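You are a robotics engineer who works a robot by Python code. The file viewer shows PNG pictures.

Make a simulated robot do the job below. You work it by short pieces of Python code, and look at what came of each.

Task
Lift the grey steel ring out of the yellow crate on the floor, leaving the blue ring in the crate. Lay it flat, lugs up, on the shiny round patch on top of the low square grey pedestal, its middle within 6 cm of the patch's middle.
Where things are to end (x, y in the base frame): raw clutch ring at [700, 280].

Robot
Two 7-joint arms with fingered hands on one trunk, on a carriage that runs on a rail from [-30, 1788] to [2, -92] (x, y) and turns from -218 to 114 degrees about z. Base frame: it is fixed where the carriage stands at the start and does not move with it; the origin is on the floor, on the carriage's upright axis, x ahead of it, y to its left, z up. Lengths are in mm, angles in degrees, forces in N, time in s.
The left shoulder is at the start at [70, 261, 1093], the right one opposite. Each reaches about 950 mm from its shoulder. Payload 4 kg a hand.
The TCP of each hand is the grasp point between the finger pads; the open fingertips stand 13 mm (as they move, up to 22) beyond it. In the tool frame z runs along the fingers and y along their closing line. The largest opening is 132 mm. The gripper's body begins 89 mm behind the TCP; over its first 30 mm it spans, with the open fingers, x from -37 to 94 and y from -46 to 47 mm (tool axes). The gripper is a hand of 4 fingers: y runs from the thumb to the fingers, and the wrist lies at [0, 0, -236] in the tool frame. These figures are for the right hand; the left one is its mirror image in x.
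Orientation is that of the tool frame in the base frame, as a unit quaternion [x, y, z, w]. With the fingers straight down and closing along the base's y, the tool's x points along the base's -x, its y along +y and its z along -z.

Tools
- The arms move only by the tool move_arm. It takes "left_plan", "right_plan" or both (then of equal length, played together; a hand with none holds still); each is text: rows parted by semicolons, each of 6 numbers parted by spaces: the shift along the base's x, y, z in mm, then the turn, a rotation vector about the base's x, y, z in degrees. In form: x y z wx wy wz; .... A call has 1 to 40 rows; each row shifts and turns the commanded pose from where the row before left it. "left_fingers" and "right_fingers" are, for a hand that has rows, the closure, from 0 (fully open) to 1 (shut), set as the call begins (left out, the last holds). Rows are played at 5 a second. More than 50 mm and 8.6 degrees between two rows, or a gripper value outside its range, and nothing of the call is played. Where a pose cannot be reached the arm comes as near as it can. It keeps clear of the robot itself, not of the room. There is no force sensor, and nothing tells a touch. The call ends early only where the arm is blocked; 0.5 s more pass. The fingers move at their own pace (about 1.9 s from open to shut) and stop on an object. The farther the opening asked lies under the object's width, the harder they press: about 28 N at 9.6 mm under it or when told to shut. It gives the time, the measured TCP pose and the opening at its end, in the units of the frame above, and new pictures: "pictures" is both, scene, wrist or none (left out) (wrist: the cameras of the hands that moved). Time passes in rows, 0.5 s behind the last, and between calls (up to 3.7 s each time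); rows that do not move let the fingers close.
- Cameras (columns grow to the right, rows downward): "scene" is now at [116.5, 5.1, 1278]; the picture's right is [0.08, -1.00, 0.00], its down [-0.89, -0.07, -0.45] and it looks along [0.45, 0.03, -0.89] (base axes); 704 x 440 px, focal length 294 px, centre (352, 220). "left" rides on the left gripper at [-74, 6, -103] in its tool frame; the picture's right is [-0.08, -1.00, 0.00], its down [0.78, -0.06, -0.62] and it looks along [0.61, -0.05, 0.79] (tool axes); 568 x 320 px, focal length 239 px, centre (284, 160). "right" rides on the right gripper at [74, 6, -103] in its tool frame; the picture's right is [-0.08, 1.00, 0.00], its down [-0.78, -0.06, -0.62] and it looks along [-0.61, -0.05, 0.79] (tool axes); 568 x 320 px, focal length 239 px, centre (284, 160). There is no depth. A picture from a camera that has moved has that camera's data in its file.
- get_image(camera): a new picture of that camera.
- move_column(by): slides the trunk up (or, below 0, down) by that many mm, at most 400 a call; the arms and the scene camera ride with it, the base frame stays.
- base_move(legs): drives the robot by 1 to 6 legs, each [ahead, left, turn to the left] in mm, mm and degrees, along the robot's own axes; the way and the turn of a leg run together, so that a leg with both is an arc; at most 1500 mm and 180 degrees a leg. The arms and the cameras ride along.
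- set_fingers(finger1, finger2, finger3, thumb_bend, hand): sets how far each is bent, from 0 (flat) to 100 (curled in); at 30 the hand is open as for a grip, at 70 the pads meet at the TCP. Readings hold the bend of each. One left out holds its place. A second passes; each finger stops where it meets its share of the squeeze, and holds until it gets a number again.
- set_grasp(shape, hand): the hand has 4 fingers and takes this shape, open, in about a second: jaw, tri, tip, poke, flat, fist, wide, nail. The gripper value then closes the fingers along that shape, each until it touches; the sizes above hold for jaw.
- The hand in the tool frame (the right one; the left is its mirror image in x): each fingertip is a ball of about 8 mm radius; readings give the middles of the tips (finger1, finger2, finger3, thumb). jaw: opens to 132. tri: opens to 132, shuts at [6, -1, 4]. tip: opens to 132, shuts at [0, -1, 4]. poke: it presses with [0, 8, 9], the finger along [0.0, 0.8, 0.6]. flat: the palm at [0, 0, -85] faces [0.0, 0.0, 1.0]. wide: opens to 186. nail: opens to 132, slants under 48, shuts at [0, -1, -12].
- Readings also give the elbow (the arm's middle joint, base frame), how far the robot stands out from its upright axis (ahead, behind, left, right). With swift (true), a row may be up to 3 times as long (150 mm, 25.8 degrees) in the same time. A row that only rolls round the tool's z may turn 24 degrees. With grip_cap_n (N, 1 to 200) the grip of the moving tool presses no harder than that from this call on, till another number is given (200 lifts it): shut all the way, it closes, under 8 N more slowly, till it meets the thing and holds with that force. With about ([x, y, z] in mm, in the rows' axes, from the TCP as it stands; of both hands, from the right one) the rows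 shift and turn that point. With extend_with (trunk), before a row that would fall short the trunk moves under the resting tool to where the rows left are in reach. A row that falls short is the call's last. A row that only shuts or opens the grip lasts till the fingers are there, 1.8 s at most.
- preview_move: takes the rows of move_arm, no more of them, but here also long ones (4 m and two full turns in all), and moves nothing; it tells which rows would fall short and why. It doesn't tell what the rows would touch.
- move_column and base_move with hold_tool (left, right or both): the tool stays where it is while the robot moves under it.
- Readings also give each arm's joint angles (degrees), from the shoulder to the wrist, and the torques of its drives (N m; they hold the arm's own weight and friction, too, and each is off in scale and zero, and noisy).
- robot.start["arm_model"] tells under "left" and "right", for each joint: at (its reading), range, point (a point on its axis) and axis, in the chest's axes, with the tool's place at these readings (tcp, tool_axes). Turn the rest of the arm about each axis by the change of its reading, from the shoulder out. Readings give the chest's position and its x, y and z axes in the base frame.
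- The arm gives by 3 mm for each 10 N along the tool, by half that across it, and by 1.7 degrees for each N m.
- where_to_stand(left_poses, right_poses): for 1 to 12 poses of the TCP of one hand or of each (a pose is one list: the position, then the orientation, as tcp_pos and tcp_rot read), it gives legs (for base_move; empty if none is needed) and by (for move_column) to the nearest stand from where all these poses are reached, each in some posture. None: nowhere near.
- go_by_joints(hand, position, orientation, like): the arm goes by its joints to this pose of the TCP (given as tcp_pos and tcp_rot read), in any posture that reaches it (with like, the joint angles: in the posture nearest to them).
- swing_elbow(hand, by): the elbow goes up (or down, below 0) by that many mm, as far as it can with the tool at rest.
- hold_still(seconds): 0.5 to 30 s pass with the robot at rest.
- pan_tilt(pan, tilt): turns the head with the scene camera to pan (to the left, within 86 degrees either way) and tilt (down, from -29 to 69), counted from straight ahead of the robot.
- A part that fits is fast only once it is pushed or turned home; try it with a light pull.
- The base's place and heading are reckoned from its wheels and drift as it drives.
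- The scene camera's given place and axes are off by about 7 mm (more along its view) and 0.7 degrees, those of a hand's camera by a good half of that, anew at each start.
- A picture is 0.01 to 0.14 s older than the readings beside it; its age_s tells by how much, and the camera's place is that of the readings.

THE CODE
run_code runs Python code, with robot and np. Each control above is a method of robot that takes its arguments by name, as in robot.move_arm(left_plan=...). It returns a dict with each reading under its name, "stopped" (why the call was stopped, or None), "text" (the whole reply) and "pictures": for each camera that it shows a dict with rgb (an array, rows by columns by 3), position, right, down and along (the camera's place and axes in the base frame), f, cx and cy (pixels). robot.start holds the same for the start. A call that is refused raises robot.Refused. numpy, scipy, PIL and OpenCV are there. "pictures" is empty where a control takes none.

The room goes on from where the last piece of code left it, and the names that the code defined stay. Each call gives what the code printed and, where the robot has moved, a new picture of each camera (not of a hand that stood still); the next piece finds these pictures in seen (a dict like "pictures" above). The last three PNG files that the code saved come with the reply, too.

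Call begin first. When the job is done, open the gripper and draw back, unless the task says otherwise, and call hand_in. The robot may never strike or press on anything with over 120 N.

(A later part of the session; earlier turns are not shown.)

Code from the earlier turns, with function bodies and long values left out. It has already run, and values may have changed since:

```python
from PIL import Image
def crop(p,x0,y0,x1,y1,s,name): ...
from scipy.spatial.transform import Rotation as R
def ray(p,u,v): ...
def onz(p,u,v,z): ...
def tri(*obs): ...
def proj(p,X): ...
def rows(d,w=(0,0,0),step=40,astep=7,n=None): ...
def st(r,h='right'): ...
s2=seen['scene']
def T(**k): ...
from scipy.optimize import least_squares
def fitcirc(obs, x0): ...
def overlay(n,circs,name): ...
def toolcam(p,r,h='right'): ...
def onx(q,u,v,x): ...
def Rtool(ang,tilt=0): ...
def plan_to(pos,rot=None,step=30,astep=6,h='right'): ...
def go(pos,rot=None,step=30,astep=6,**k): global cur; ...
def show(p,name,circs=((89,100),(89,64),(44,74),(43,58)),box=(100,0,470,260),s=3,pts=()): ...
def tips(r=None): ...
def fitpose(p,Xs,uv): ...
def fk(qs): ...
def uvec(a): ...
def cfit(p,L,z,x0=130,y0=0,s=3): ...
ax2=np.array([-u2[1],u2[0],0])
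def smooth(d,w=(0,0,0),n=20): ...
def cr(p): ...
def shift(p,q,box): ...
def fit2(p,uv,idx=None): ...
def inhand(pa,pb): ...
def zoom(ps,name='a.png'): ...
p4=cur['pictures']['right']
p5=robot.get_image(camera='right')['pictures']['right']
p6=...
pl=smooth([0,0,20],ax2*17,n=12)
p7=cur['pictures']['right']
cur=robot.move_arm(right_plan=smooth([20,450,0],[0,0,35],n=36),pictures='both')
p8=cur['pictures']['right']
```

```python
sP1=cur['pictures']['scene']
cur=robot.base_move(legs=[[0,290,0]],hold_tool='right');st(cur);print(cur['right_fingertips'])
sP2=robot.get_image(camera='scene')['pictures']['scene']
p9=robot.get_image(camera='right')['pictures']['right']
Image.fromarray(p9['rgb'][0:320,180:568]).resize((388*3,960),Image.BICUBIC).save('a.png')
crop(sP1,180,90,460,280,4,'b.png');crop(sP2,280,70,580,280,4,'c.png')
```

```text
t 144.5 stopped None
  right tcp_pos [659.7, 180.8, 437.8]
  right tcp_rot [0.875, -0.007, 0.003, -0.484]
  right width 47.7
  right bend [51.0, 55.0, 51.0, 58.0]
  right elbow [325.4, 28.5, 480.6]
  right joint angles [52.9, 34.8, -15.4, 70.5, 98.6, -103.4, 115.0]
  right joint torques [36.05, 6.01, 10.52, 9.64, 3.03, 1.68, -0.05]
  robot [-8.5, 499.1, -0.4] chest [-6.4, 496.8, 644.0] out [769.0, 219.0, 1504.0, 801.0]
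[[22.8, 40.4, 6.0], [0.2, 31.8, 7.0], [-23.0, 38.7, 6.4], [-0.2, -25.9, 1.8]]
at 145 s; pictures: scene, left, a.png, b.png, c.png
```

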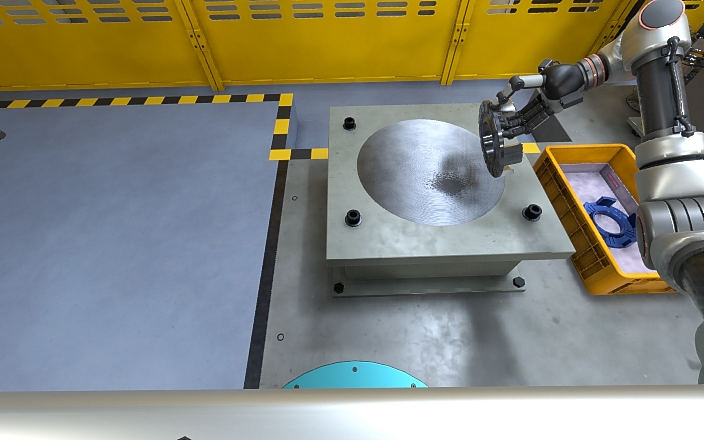

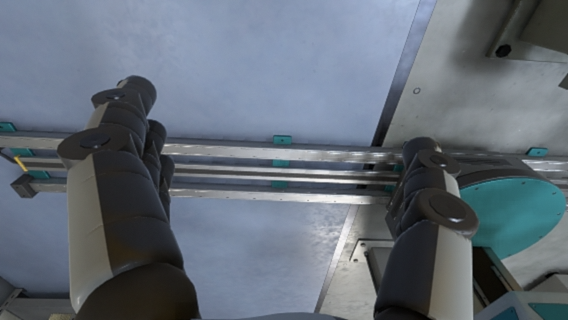

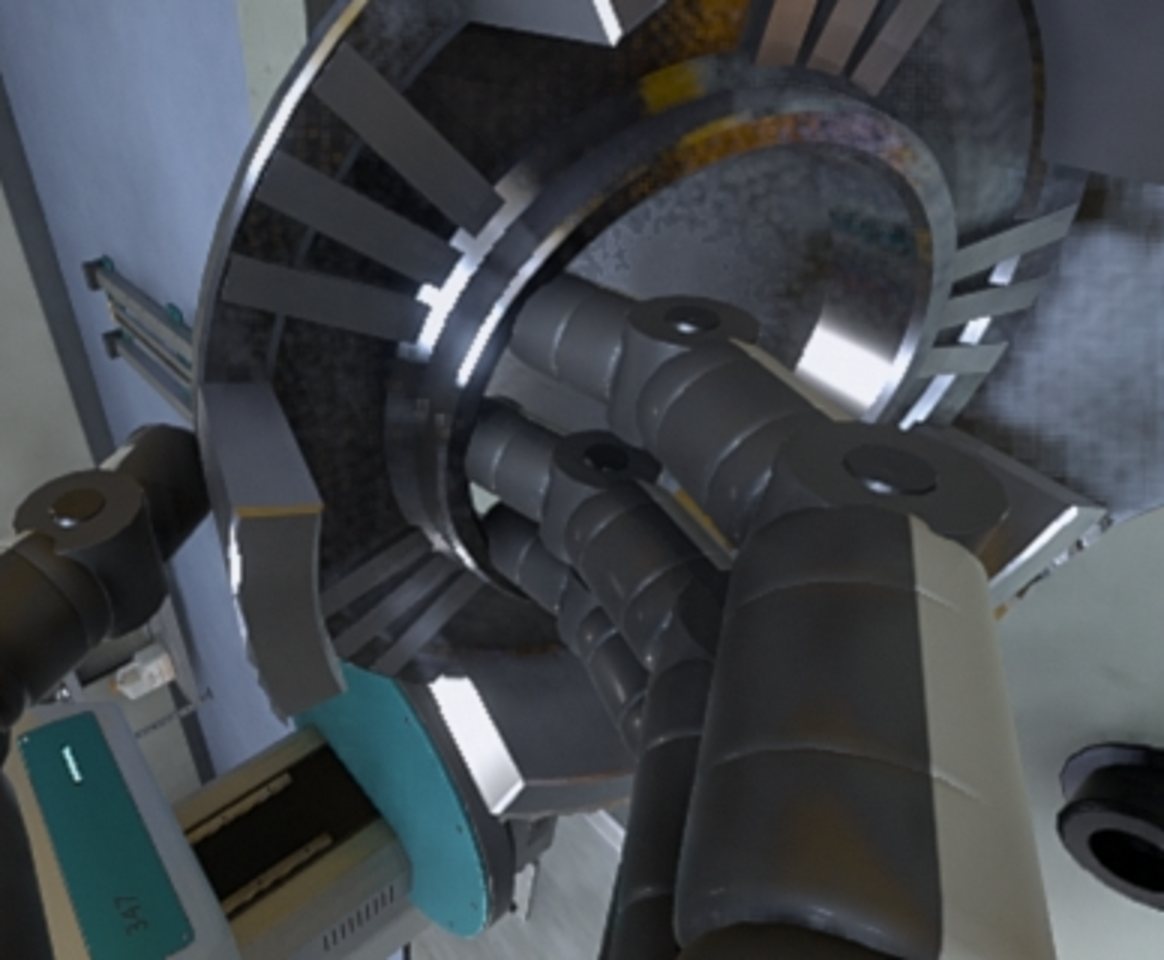

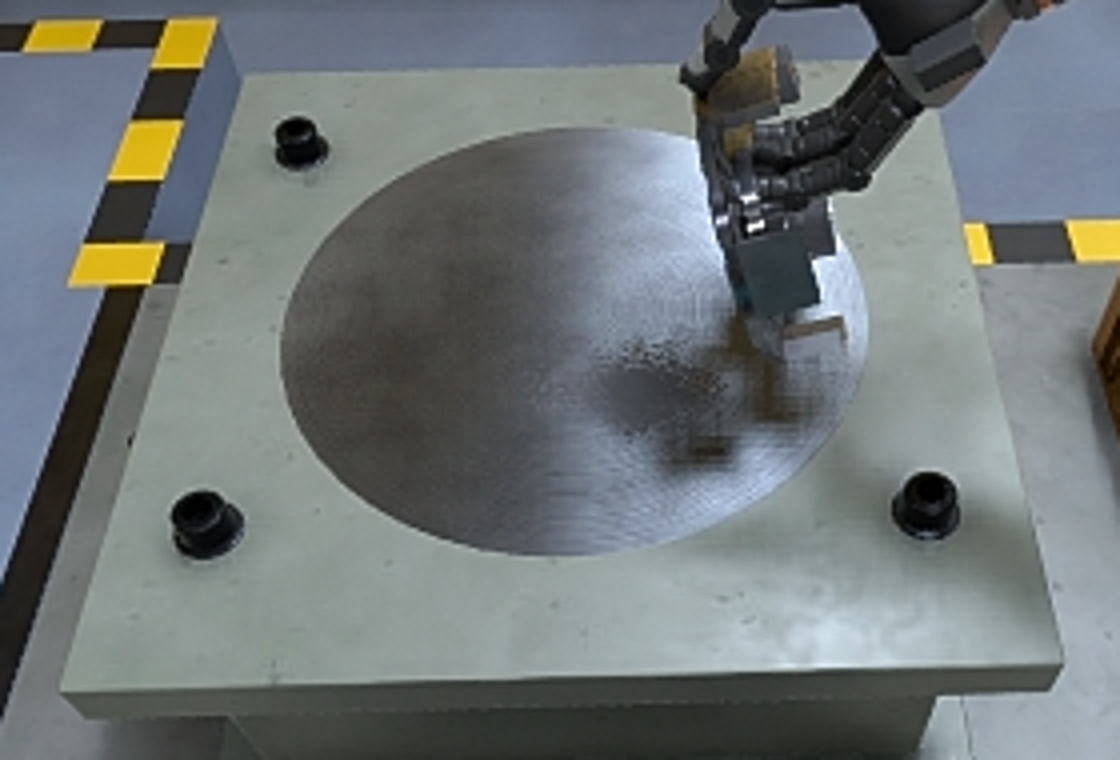

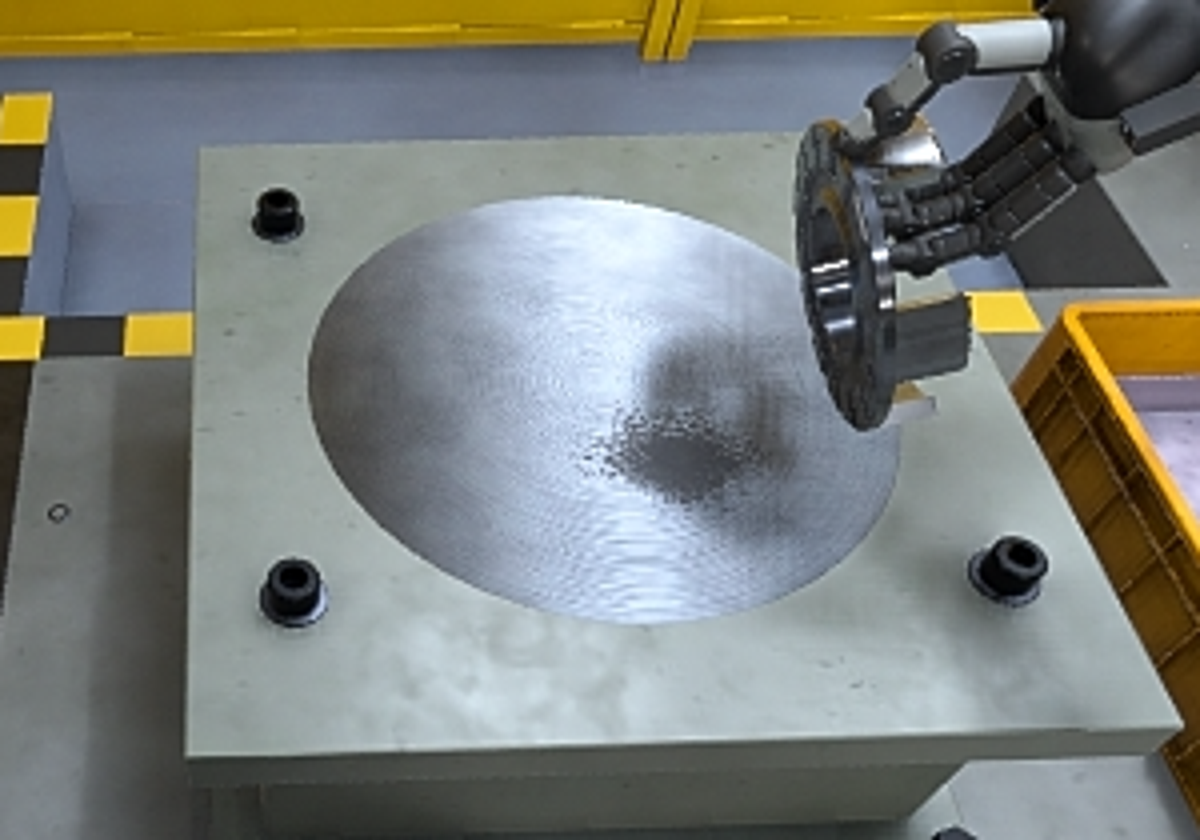

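```python
A=lambda a,b:(sP1,180+a/4,90+b/4);B=lambda a,b:(sP2,280+a/4,70+b/4)
print(tri(A(60,693),B(186,757),(s2,194,322)),tri(A(1062,663),B(1181,724),(s2,354,318)),tri(A(244,73),B(200,147),(s2,228,197)))
print(tri(A(60,693),B(186,757)),tri(A(1062,663),B(1181,724)),tri(A(244,73),B(200,147)))
for z in (250,260):
    Q=np.array([onz(*B(a,b),z) for a,b in [(308,380),(580,196),(650,625),(899,450),(400,235),(400,525),(820,572),(760,243)]])
    f=least_squares(lambda a:np.hypot(Q[:,0]-a[0],Q[:,1]-a[1])-a[2],[700,280,200]);print(z,f.x,f.fun)
uv=[(236,512),(321,510),(344,692),(288,722),(497,815),(524,782),(757,62),(874,96),(203,383),(617,44),(1046,163),(1078,505),(420,530)]
Rr,cen=fit2(p9,np.array([[180+a/3,b/3] for a,b in uv]))
print(Rr.inv().apply(tips()-cen))
n=Rr.apply([0,0,1]);print('normal',n.round(3).tolist(),np.degrees(np.arccos(n[2])))
dn=np.array([0,0,-1.])+n*n[2];dn/=np.linalg.norm(dn)
low=cen-3.5*n+89*dn;print('low',low)
```

```text
(array([421.3, 551.4, 249.6]), [2.9, 2.8, 2.0]) (array([434.4,  -5.3, 258. ]), [2.0, 3.0, 1.9]) (array([972.2, 563.7, 262.4]), [2.4, 1.6, 2.7])
(array([419.8, 551.3, 253.2]), [2.5, 2.5]) (array([433.3,  -2.7, 261.6]), [2.2, 2.2]) (array([966. , 563.4, 267.2]), [1.1, 1.1])
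250 [721.9 273.  204.6] [ 1.6 -0.   5.8 -2.6 -0.2 -4.9 -1.1  1.4]
260 [711.7 276.8 201.1] [ 1.6 -0.   5.7 -2.6 -0.2 -4.8 -1.1  1.4]
err 1.82 rot [ 69.3 -23.4  31.8] about ax2 70.0 in hand [ 6.9 -4.3  2.2] 8.1 centre [660.1 167.  370.7]
[[34.1  8.5 11.9]
 [21.1 28.6  8.6]
 [-1.4 37.5 10.6]
 [55.5 74.3 -0.5]]
normal [-0.004, -0.951, 0.309] 71.9987153752898
low [660.  142.8 285. ]
at 145 s; pictures: none, as the robot has not moved
```

```python
Rh=R.from_quat(cur['right_tcp_rot']);low_t=Rh.inv().apply(low-cur['right_tcp_pos']);n_t=Rh.inv().apply(n);cen_t=Rh.inv().apply(cen-cur['right_tcp_pos']);print(low_t,n_t.round(3).tolist())
def lowvec(): return R.from_quat(cur['right_tcp_rot']).apply(low_t)
def rep():
    nn=R.from_quat(cur['right_tcp_rot']).apply(n_t)
    print(cur['stopped'],cur['right_tcp_pos'],'low',lowvec()+cur['right_tcp_pos'],'tilt',np.degrees(np.arccos(nn[2])).round(1),'w',cur['right_width'],cur['right_fingertips'][1],cur['right_fingertips'][3],cur['right_joint torques'])
ab=list(map(float,lowvec()))
print(robot.preview_move(right_plan=rows([40,48,-15],[-15,0,0],n=3)+';0 0 -10 0 0 0;'+rows([0,0,0],[-57,0,0],n=10),about=ab)['text'])
```

```text
[  1.1 149.6  49. ] [0.01, 0.244, -0.97]
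every row is in reach
right fingertips at the last pose, as now bent (base frame): [[722.0, 307.0, 275.0], [699.0, 315.0, 272.0], [676.0, 308.0, 274.0], [699.0, 372.0, 263.0]]
at 145 s; pictures: scene
```

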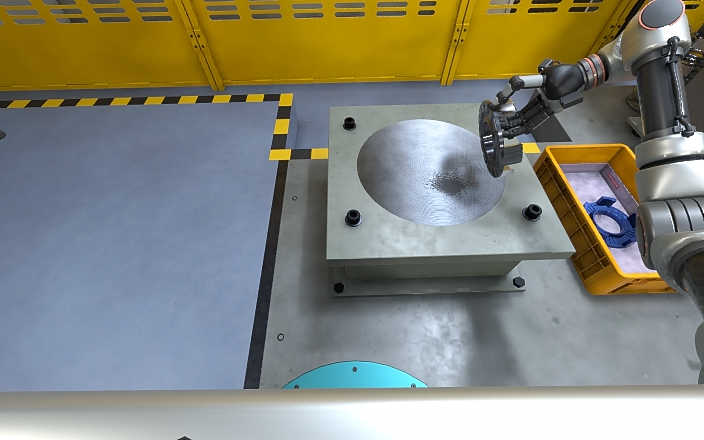

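```python
cur=robot.move_arm(right_plan=smooth([40,48,-13],[-15,0,0],n=14),about=ab);rep()
T0=np.array(cur['right_joint torques'])
for i in range(14):
    cur=robot.move_arm(right_plan='0 0 -1 0 0 0;0 0 -1 0 0 0');rep()
    dT=np.array(cur['right_joint torques'])-T0
    if dT[0]+dT[2]+dT[3]<-4: break
p10=robot.get_image(camera='right')['pictures']['right'];zoom([p9,p10])
crop(robot.get_image(camera='scene')['pictures']['scene'],330,70,580,260,4,'c.png')
```

```text
None [699.7, 267.5, 410.9] low [699.9 191.9 272.8] tilt 57.3 w 47.7 [0.2, 31.8, 7.0] [-0.2, -25.9, 1.8] [39.44, 2.54, 11.34, 9.99, 1.34, 1.69, -0.01]
None [699.2, 268.4, 408.4] low [699.4 192.2 270.6] tilt 57.0 w 47.7 [0.2, 31.8, 7.0] [-0.2, -25.9, 1.8] [40.02, 2.39, 11.73, 9.71, 1.32, 1.59, -0.07]
None [698.2, 266.6, 405.9] low [698.4 190.4 268.1] tilt 57.0 w 47.7 [0.2, 31.8, 7.0] [-0.2, -25.9, 1.8] [39.4, 2.95, 11.58, 9.94, 1.4, 1.68, -0.03]
None [698.7, 267.5, 402.8] low [698.9 191.3 265. ] tilt 57.0 w 47.7 [0.2, 31.8, 7.0] [-0.2, -25.9, 1.8] [39.32, 3.19, 11.81, 9.82, 1.44, 1.57, -0.08]
None [698.4, 266.0, 401.7] low [698.6 189.8 263.9] tilt 57.0 w 47.7 [0.2, 31.8, 7.0] [-0.2, -25.9, 1.8] [39.61, 2.63, 11.41, 10.06, 1.42, 1.6, -0.01]
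None [699.7, 267.4, 400.1] low [699.9 191.2 262.3] tilt 57.0 w 47.7 [0.2, 31.8, 7.0] [-0.2, -25.9, 1.8] [39.47, 2.96, 12.05, 9.8, 1.46, 1.55, -0.05]
None [699.0, 267.1, 399.0] low [699.2 190.9 261.2] tilt 57.0 w 47.7 [0.2, 31.8, 7.0] [-0.2, -25.9, 1.8] [39.58, 2.59, 11.07, 9.71, 1.23, 1.59, -0.05]
None [700.1, 266.7, 395.4] low [700.3 190.5 257.6] tilt 57.0 w 47.7 [0.2, 31.8, 7.0] [-0.2, -25.9, 1.8] [39.41, 2.63, 11.72, 10.2, 1.45, 1.62, -0.03]
None [699.8, 267.8, 394.4] low [700.2 190.8 257.1] tilt 56.7 w 47.7 [0.2, 31.8, 7.0] [-0.2, -25.9, 1.8] [36.57, 3.6, 10.53, 9.42, 1.04, 1.35, 0.01]
at 154 s; pictures: scene, right, a.png, c.png
```

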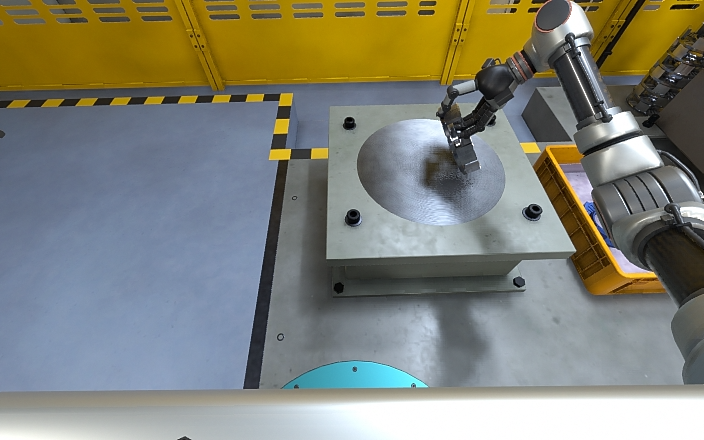

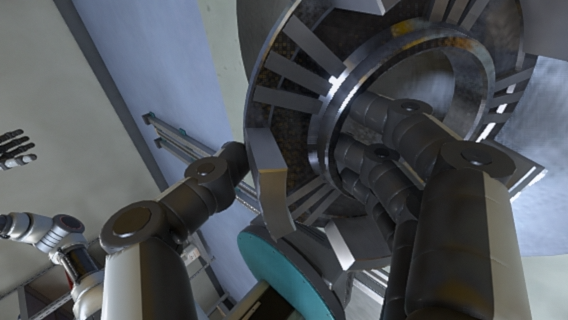

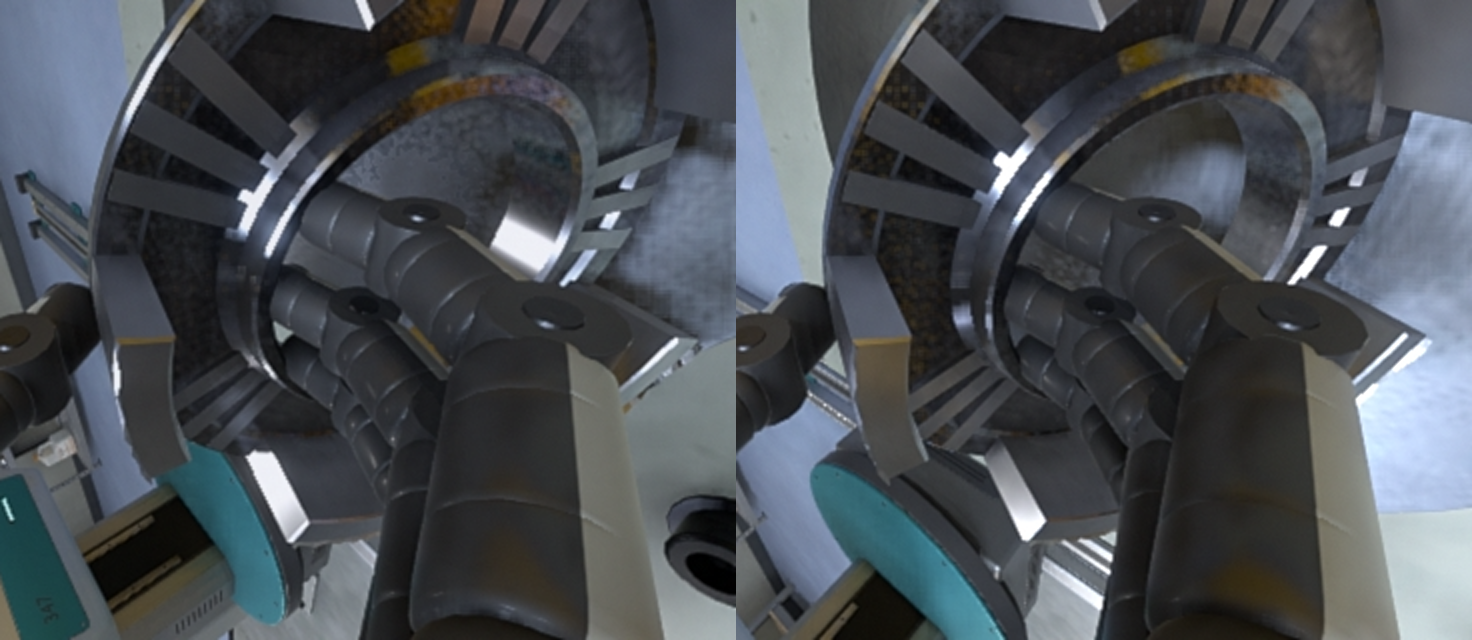

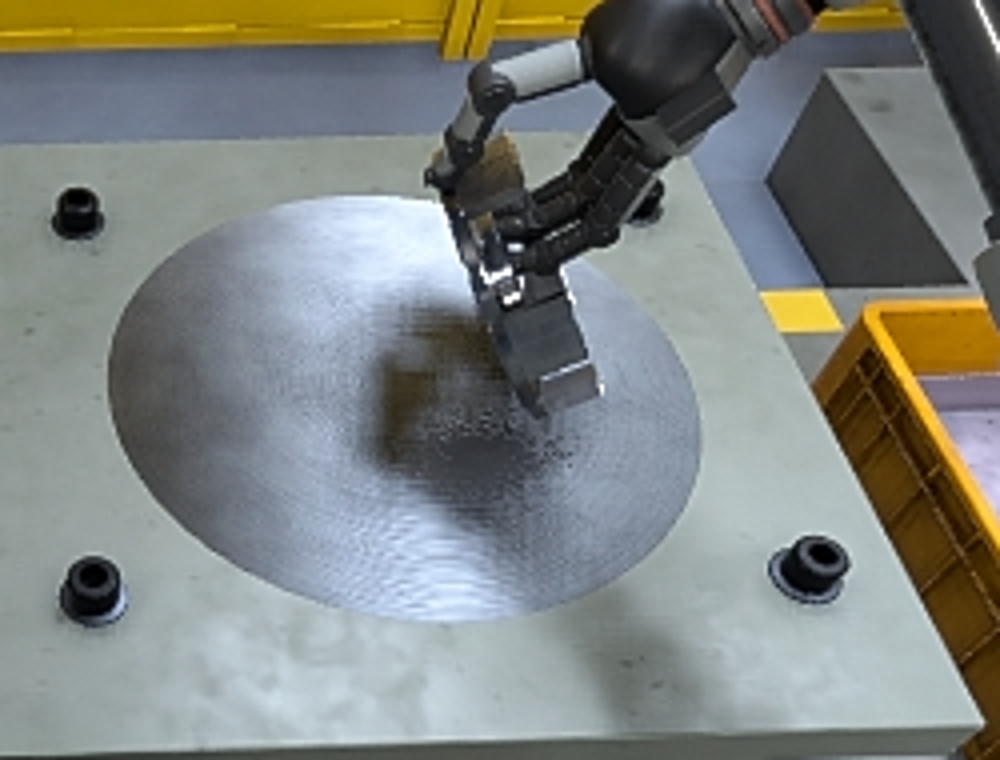

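```python
ps=[]
for k in (15,15,15):
    cur=robot.move_arm(right_plan=smooth([0,0,-1.3],[-k,0,0],n=12),about=list(map(float,lowvec())),pictures='both');rep();ps.append(cur['pictures']['right'])
    if cur['stopped'] or cur['right_width']<40: break
zoom(ps[-2:])
crop(cur['pictures']['scene'],330,70,580,260,4,'c.png')
```

```text
None [699.1, 301.2, 368.5] low [699.9 190.7 256.3] tilt 41.4 w 46.3 [-0.2, 31.2, 7.1] [-0.3, -27.4, 2.3] [35.63, 1.82, 9.66, 7.45, -0.53, 0.77, -0.01]
None [700.5, 325.2, 336.3] low [700.7 190.6 254.6] tilt 27.2 w 45.8 [0.0, 28.7, 6.0] [-0.7, -27.7, 1.8] [35.69, 0.38, 10.28, 7.24, -1.11, 0.51, -0.04]
None [699.7, 342.0, 296.1] low [700.  190.6 252.8] tilt 11.9 w 46.0 [0.0, 28.7, 6.0] [-0.7, -27.7, 1.8] [35.73, -1.67, 9.24, 6.72, -1.87, 0.16, -0.09]
at 162 s; pictures: scene, right, a.png, c.png
```

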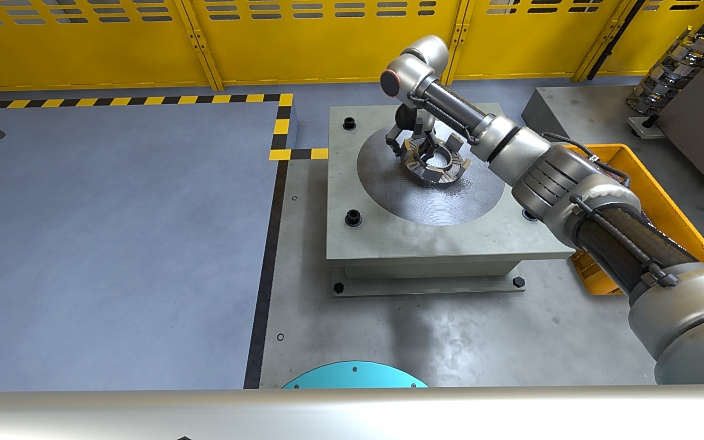

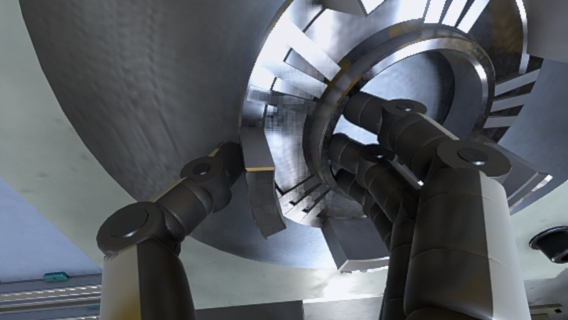

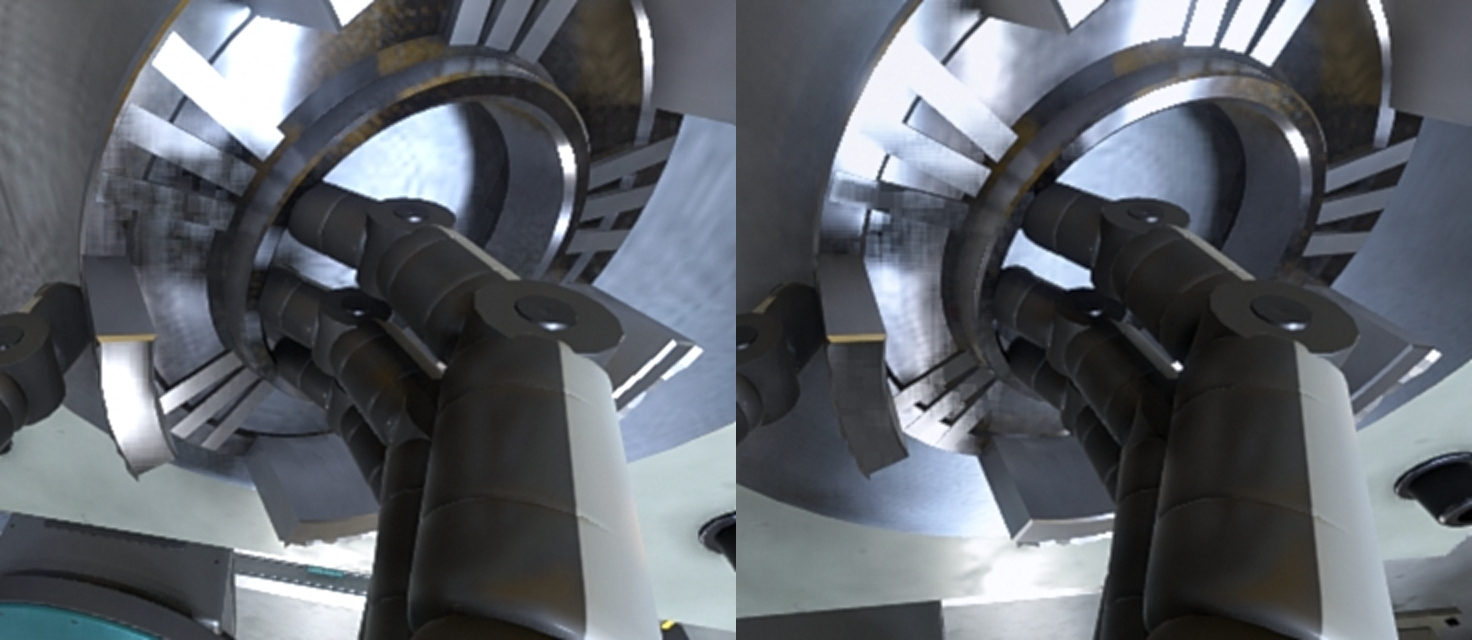

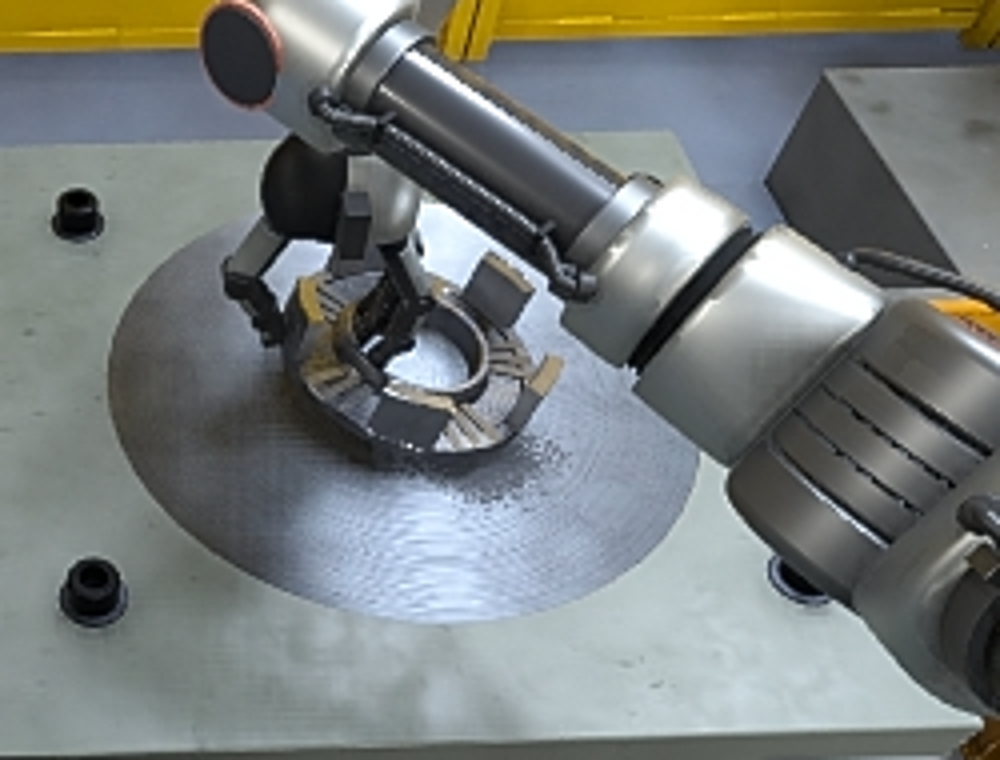

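```python
print(tips())
cur=robot.move_arm(right_plan=smooth([0,0,0],[-6.5,0,0],n=8),about=list(map(float,lowvec())));rep();print(tips()[3])
T0=np.array(cur['right_joint torques'])
for i in range(8):
    cur=robot.move_arm(right_plan=rows([0,0,0],[-0.5,0,0],n=2),about=list(map(float,lowvec())));rep();print('  ',tips()[3])
    dT=np.array(cur['right_joint torques'])-T0
    if dT[0]+dT[2]+dT[3]<-5: break
p11=robot.get_image(camera='right')['pictures']['right'];zoom([ps[-1],p11])
crop(robot.get_image(camera='scene')['pictures']['scene'],370,100,500,210,7,'c.png')
```

```text
[[721.5 304.6 292.1]
 [699.5 313.1 291.2]
 [676.  305.2 291.6]
 [699.2 369.6 293.2]]
None [699.9, 346.1, 279.2] low [700.1 190.9 252.8] tilt 5.6 w 45.8 [0.0, 28.7, 6.0] [-0.1, -28.9, 1.8] [35.66, -1.84, 8.66, 6.2, -2.21, -0.38, -0.05]
[700.1 374.4 273.2]
None [700.2, 345.8, 277.0] low [700.7 190.4 251.5] tilt 5.3 w 45.8 [0.0, 28.7, 6.0] [-0.1, -28.9, 1.8] [35.95, -2.7, 8.52, 6.55, -2.27, -0.23, -0.05]
   [700.4 374.1 270.8]
None [698.3, 345.8, 274.0] low [699.3 190.  251.3] tilt 4.2 w 45.8 [0.0, 28.7, 6.0] [-0.1, -28.9, 1.8] [36.46, -3.2, 8.62, 6.15, -2.22, -0.44, 0.02]
   [698.4 374.  267.3]
None [699.5, 346.5, 273.2] low [700.5 190.5 251.8] tilt 3.8 w 45.8 [0.0, 28.7, 6.0] [-0.1, -28.9, 1.8] [36.53, -3.12, 8.38, 6.43, -2.28, -0.35, 0.0]
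   [699.6 374.6 266.2]
None [699.4, 346.3, 271.6] low [700.3 190.2 251.1] tilt 3.4 w 45.8 [0.0, 28.7, 6.0] [-0.1, -28.9, 1.8] [36.77, -3.69, 7.97, 6.05, -2.27, -0.38, 0.01]
   [699.5 374.4 264.5]
None [699.9, 346.6, 270.6] low [700.5 190.4 251.1] tilt 3.1 w 45.8 [0.0, 28.7, 6.0] [-0.1, -28.9, 1.8] [36.34, -3.22, 8.17, 5.79, -2.33, -0.48, -0.01]
   [700.  374.6 263.3]
None [699.2, 347.7, 270.9] low [699.8 191.2 253.2] tilt 2.4 w 45.9 [0.0, 28.7, 6.0] [-0.1, -28.9, 1.8] [36.21, -2.97, 8.31, 6.51, -2.04, -0.37, -0.08]
   [699.3 375.6 263.3]
None [699.0, 346.2, 269.4] low [699.8 189.7 252.4] tilt 2.2 w 45.7 [0.0, 28.4, 6.7] [-0.1, -28.9, 1.8] [36.29, -2.56, 7.63, 5.36, -2.59, -0.62, -0.03]
   [699.1 374.1 261.7]
None [700.2, 346.9, 269.7] low [701.  190.3 253.3] tilt 1.9 w 45.6 [0.0, 28.4, 6.7] [-0.1, -28.9, 1.8] [33.98, -0.97, 7.47, 5.05, -2.47, -0.5, -0.09]
   [700.3 374.8 261.8]
at 170 s; pictures: scene, right, a.png, c.png
```

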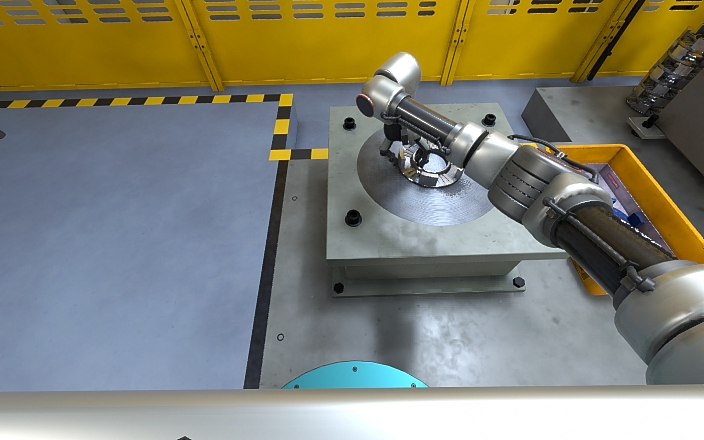

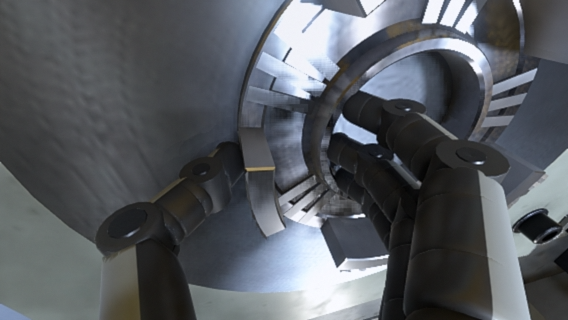

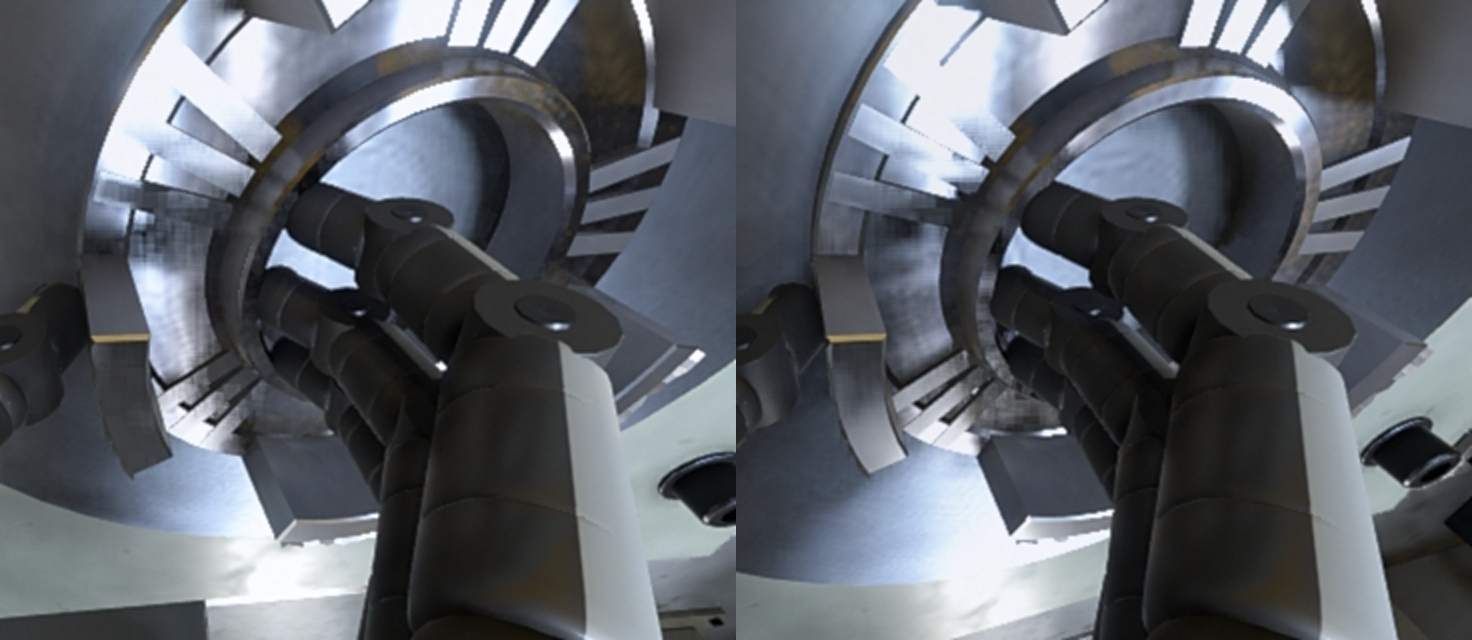

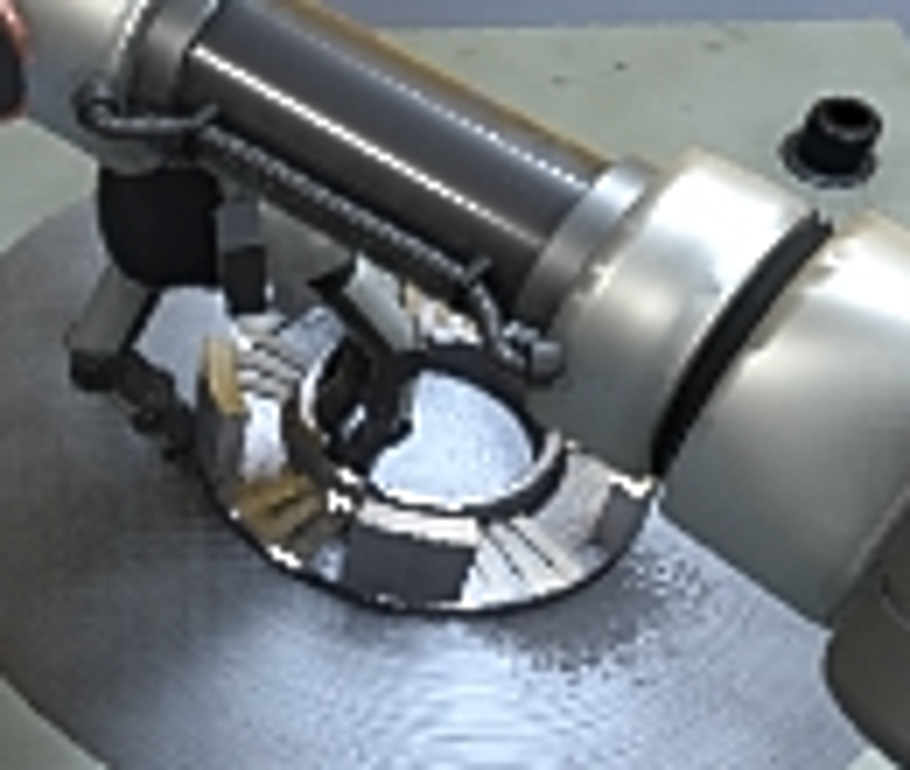

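```python
for cap in (12,5,2):
    cur=robot.move_arm(right_plan=rows([0,0,0],n=3),right_fingers=1.0,grip_cap_n=cap,pictures='wrist');rep()
pA=cur['pictures']['right']
cur=robot.move_arm(right_plan=rows([0,0,5],n=4),right_fingers=0.48,pictures='wrist');rep();print(tips())
pB=cur['pictures']['right'];zoom([pA,pB])
```

```text
None [700.2, 346.5, 270.0] low [701.  189.9 253.6] tilt 1.9 w 45.7 [0.0, 28.4, 6.7] [-0.1, -28.9, 1.8] [32.39, -1.84, 6.97, 4.76, -2.01, -0.25, -0.08]
None [699.7, 344.8, 271.4] low [700.5 188.  256.6] tilt 1.4 w 46.0 [-0.1, 27.9, 6.6] [-0.6, -30.3, 2.4] [29.86, -3.94, 6.26, 4.58, -0.92, 0.05, 0.03]
None [699.5, 346.6, 273.3] low [700.7 189.7 259.8] tilt 0.9 w 47.1 [0.1, 28.6, 5.8] [0.5, -32.1, 2.4] [25.99, -3.6, 6.02, 4.43, -0.32, 0.2, 0.03]
None [699.6, 346.4, 273.5] low [700.9 189.7 258.4] tilt 1.5 w 70.7 [0.0, 42.1, 5.0] [0.0, -45.9, 3.5] [25.04, -1.83, 5.97, 3.79, -0.38, 0.17, -0.02]
[[723.1 302.6 279.1]
 [699.5 304.2 277.8]
 [676.9 302.3 278.3]
 [699.8 390.4 260.1]]
at 174 s; pictures: scene, right, a.png
```

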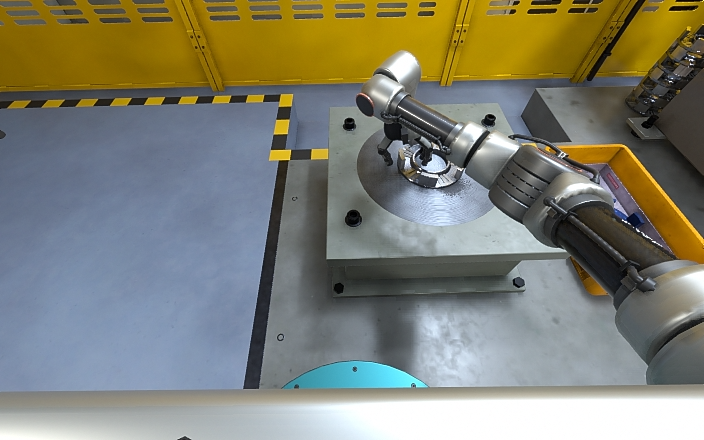

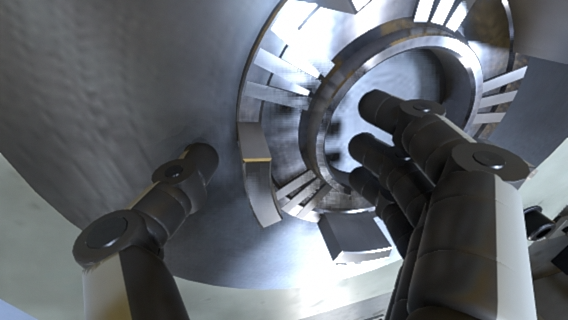

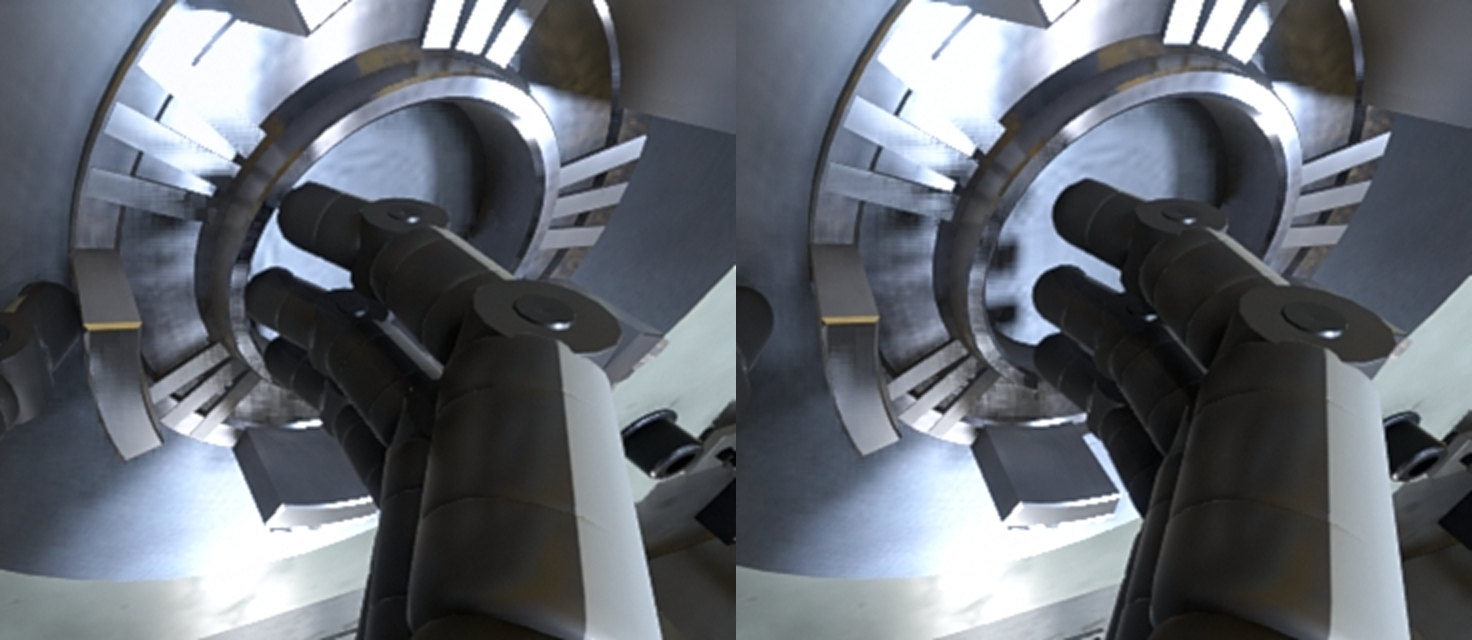

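```python
cur=robot.move_arm(right_plan=smooth([0,5,90],n=8));st(cur)
cur=robot.move_arm(right_plan=smooth([-60,-30,110],[12,0,0],n=10),right_fingers=0.0,grip_cap_n=200,pictures='wrist');st(cur)
pw=cur['pictures']['right']
cur=robot.move_arm(right_plan=smooth([-140,-200,40],n=12));st(cur)
sF=robot.get_image(camera='scene')['pictures']['scene']
crop(sF,330,90,540,250,5,'a.png');Image.fromarray(pw['rgb']).resize((1136,640),Image.BICUBIC).save('b.png')
```

```text
t 176.8 stopped None
  right tcp_pos [698.6, 352.0, 362.6]
  right tcp_rot [0.994, -0.002, 0.009, 0.111]
  right width 70.2
  right bend [49.0, 49.0, 49.0, 48.0]
  right elbow [417.3, 216.5, 531.6]
  right joint angles [70.2, 7.0, -63.9, 64.4, 52.2, -110.2, 137.1]
  right joint torques [27.05, -2.37, 6.45, 3.32, -0.92, 0.07, -0.02]
  robot [-8.5, 499.0, -0.4] chest [-7.9, 496.7, 646.3] out [807.0, 218.0, 1504.0, 801.0]
t 179.2 stopped None
  right tcp_pos [639.5, 321.0, 471.0]
  right tcp_rot [1.0, -0.003, 0.007, 0.005]
  right width 131.5
  right bend [30.0, 30.0, 29.0, 30.0]
  right elbow [401.8, 84.3, 629.0]
  right joint angles [86.6, 28.3, -74.9, 91.9, 86.4, -103.6, 152.7]
  right joint torques [24.81, -0.48, 9.29, 1.0, -0.73, 0.18, -0.06]
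  robot [-8.5, 499.0, -0.4] chest [-7.0, 496.3, 642.5] out [746.0, 218.0, 1504.0, 801.0]
t 182.0 stopped None
  right tcp_pos [500.5, 123.1, 511.5]
  right tcp_rot [1.0, -0.003, 0.007, 0.004]
  right width 131.5
  right bend [30.0, 30.0, 29.0, 30.0]
  right elbow [246.9, -89.4, 653.0]
  right joint angles [89.9, 64.8, -71.8, 120.9, 98.5, -105.3, 147.2]
  right joint torques [17.24, -0.65, 9.06, -0.77, -0.64, -0.02, 0.04]
  robot [-8.5, 499.0, -0.4] chest [-8.7, 497.0, 642.4] out [609.0, 219.0, 1504.0, 801.0]
at 182 s; pictures: scene, right, a.png, b.png
```

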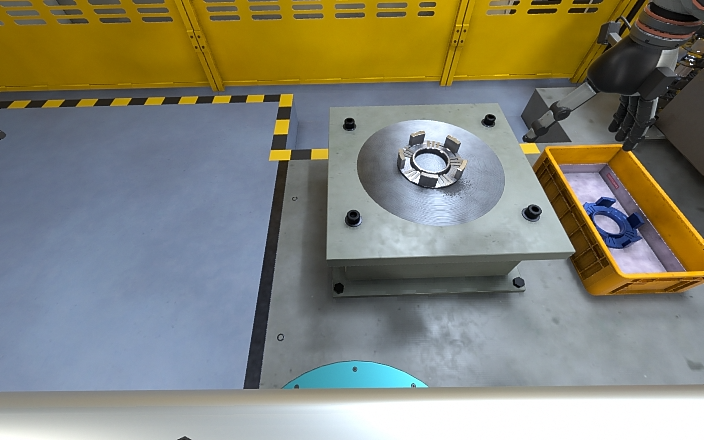

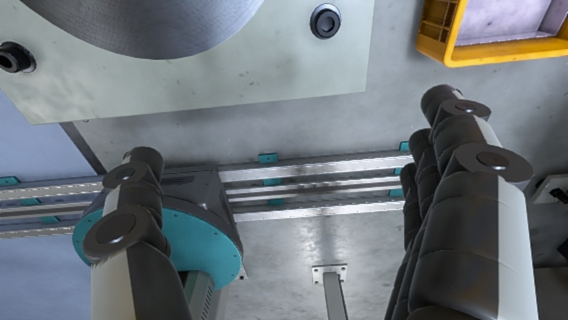

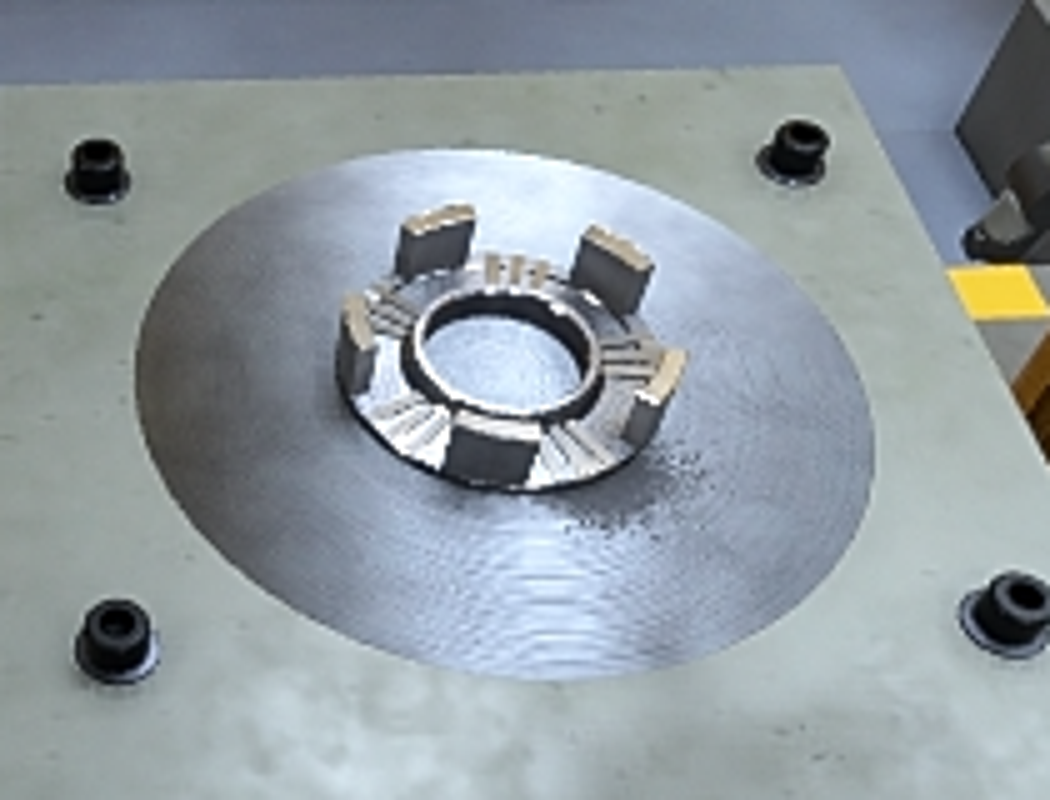

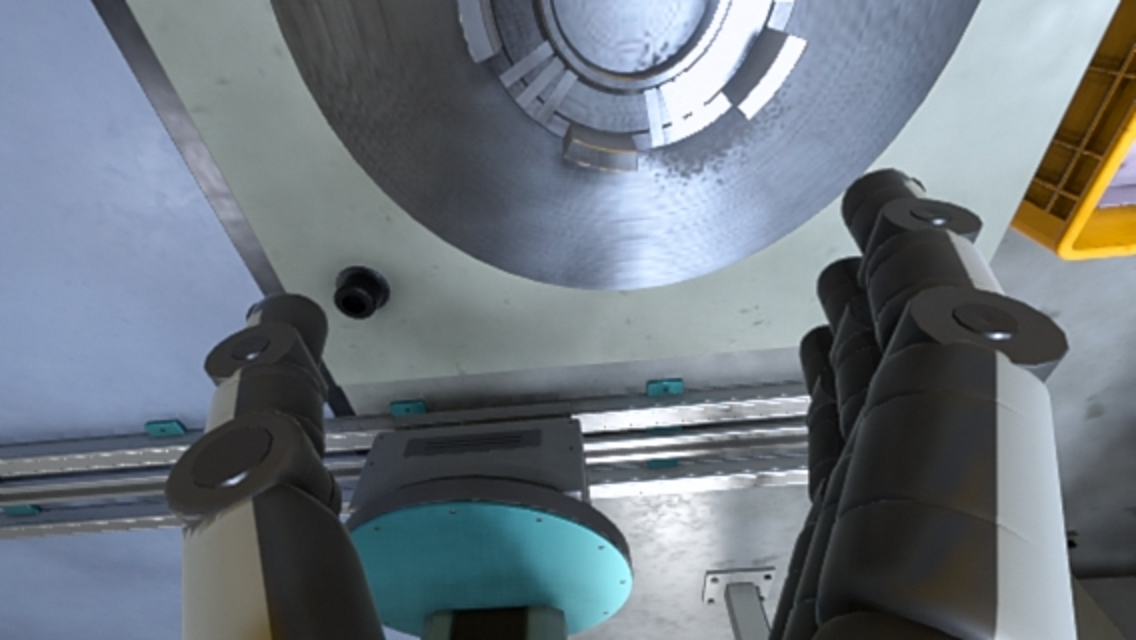

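```python
def cf(L,z):
    Q=np.array([onz(sF,330+a/5,90+b/5,z) for a,b in L])
    return least_squares(lambda a:np.hypot(Q[:,0]-a[0],Q[:,1]-a[1])-a[2],[700,280,100]).x
pc=cf([(135,365),(460,148),(560,682),(874,450),(250,195),(250,555),(780,612),(720,230)],257)
rc_=cf([(418,345),(500,292),(594,360),(515,413),(445,305),(565,310),(570,403),(445,392)],273)
print(pc,rc_,np.linalg.norm(pc[:2]-rc_[:2]))
print('blue ring centre',onz(sF,609,224,30))
```

```text
[713.2 277.4 200.8] [715.1 275.4  48.1] 2.770737059059418
blue ring centre [ 665.  -363.3   30. ]
at 182 s; pictures: none, as the robot has not moved
```

Request:
hand_in()

```text
Handed in.
```

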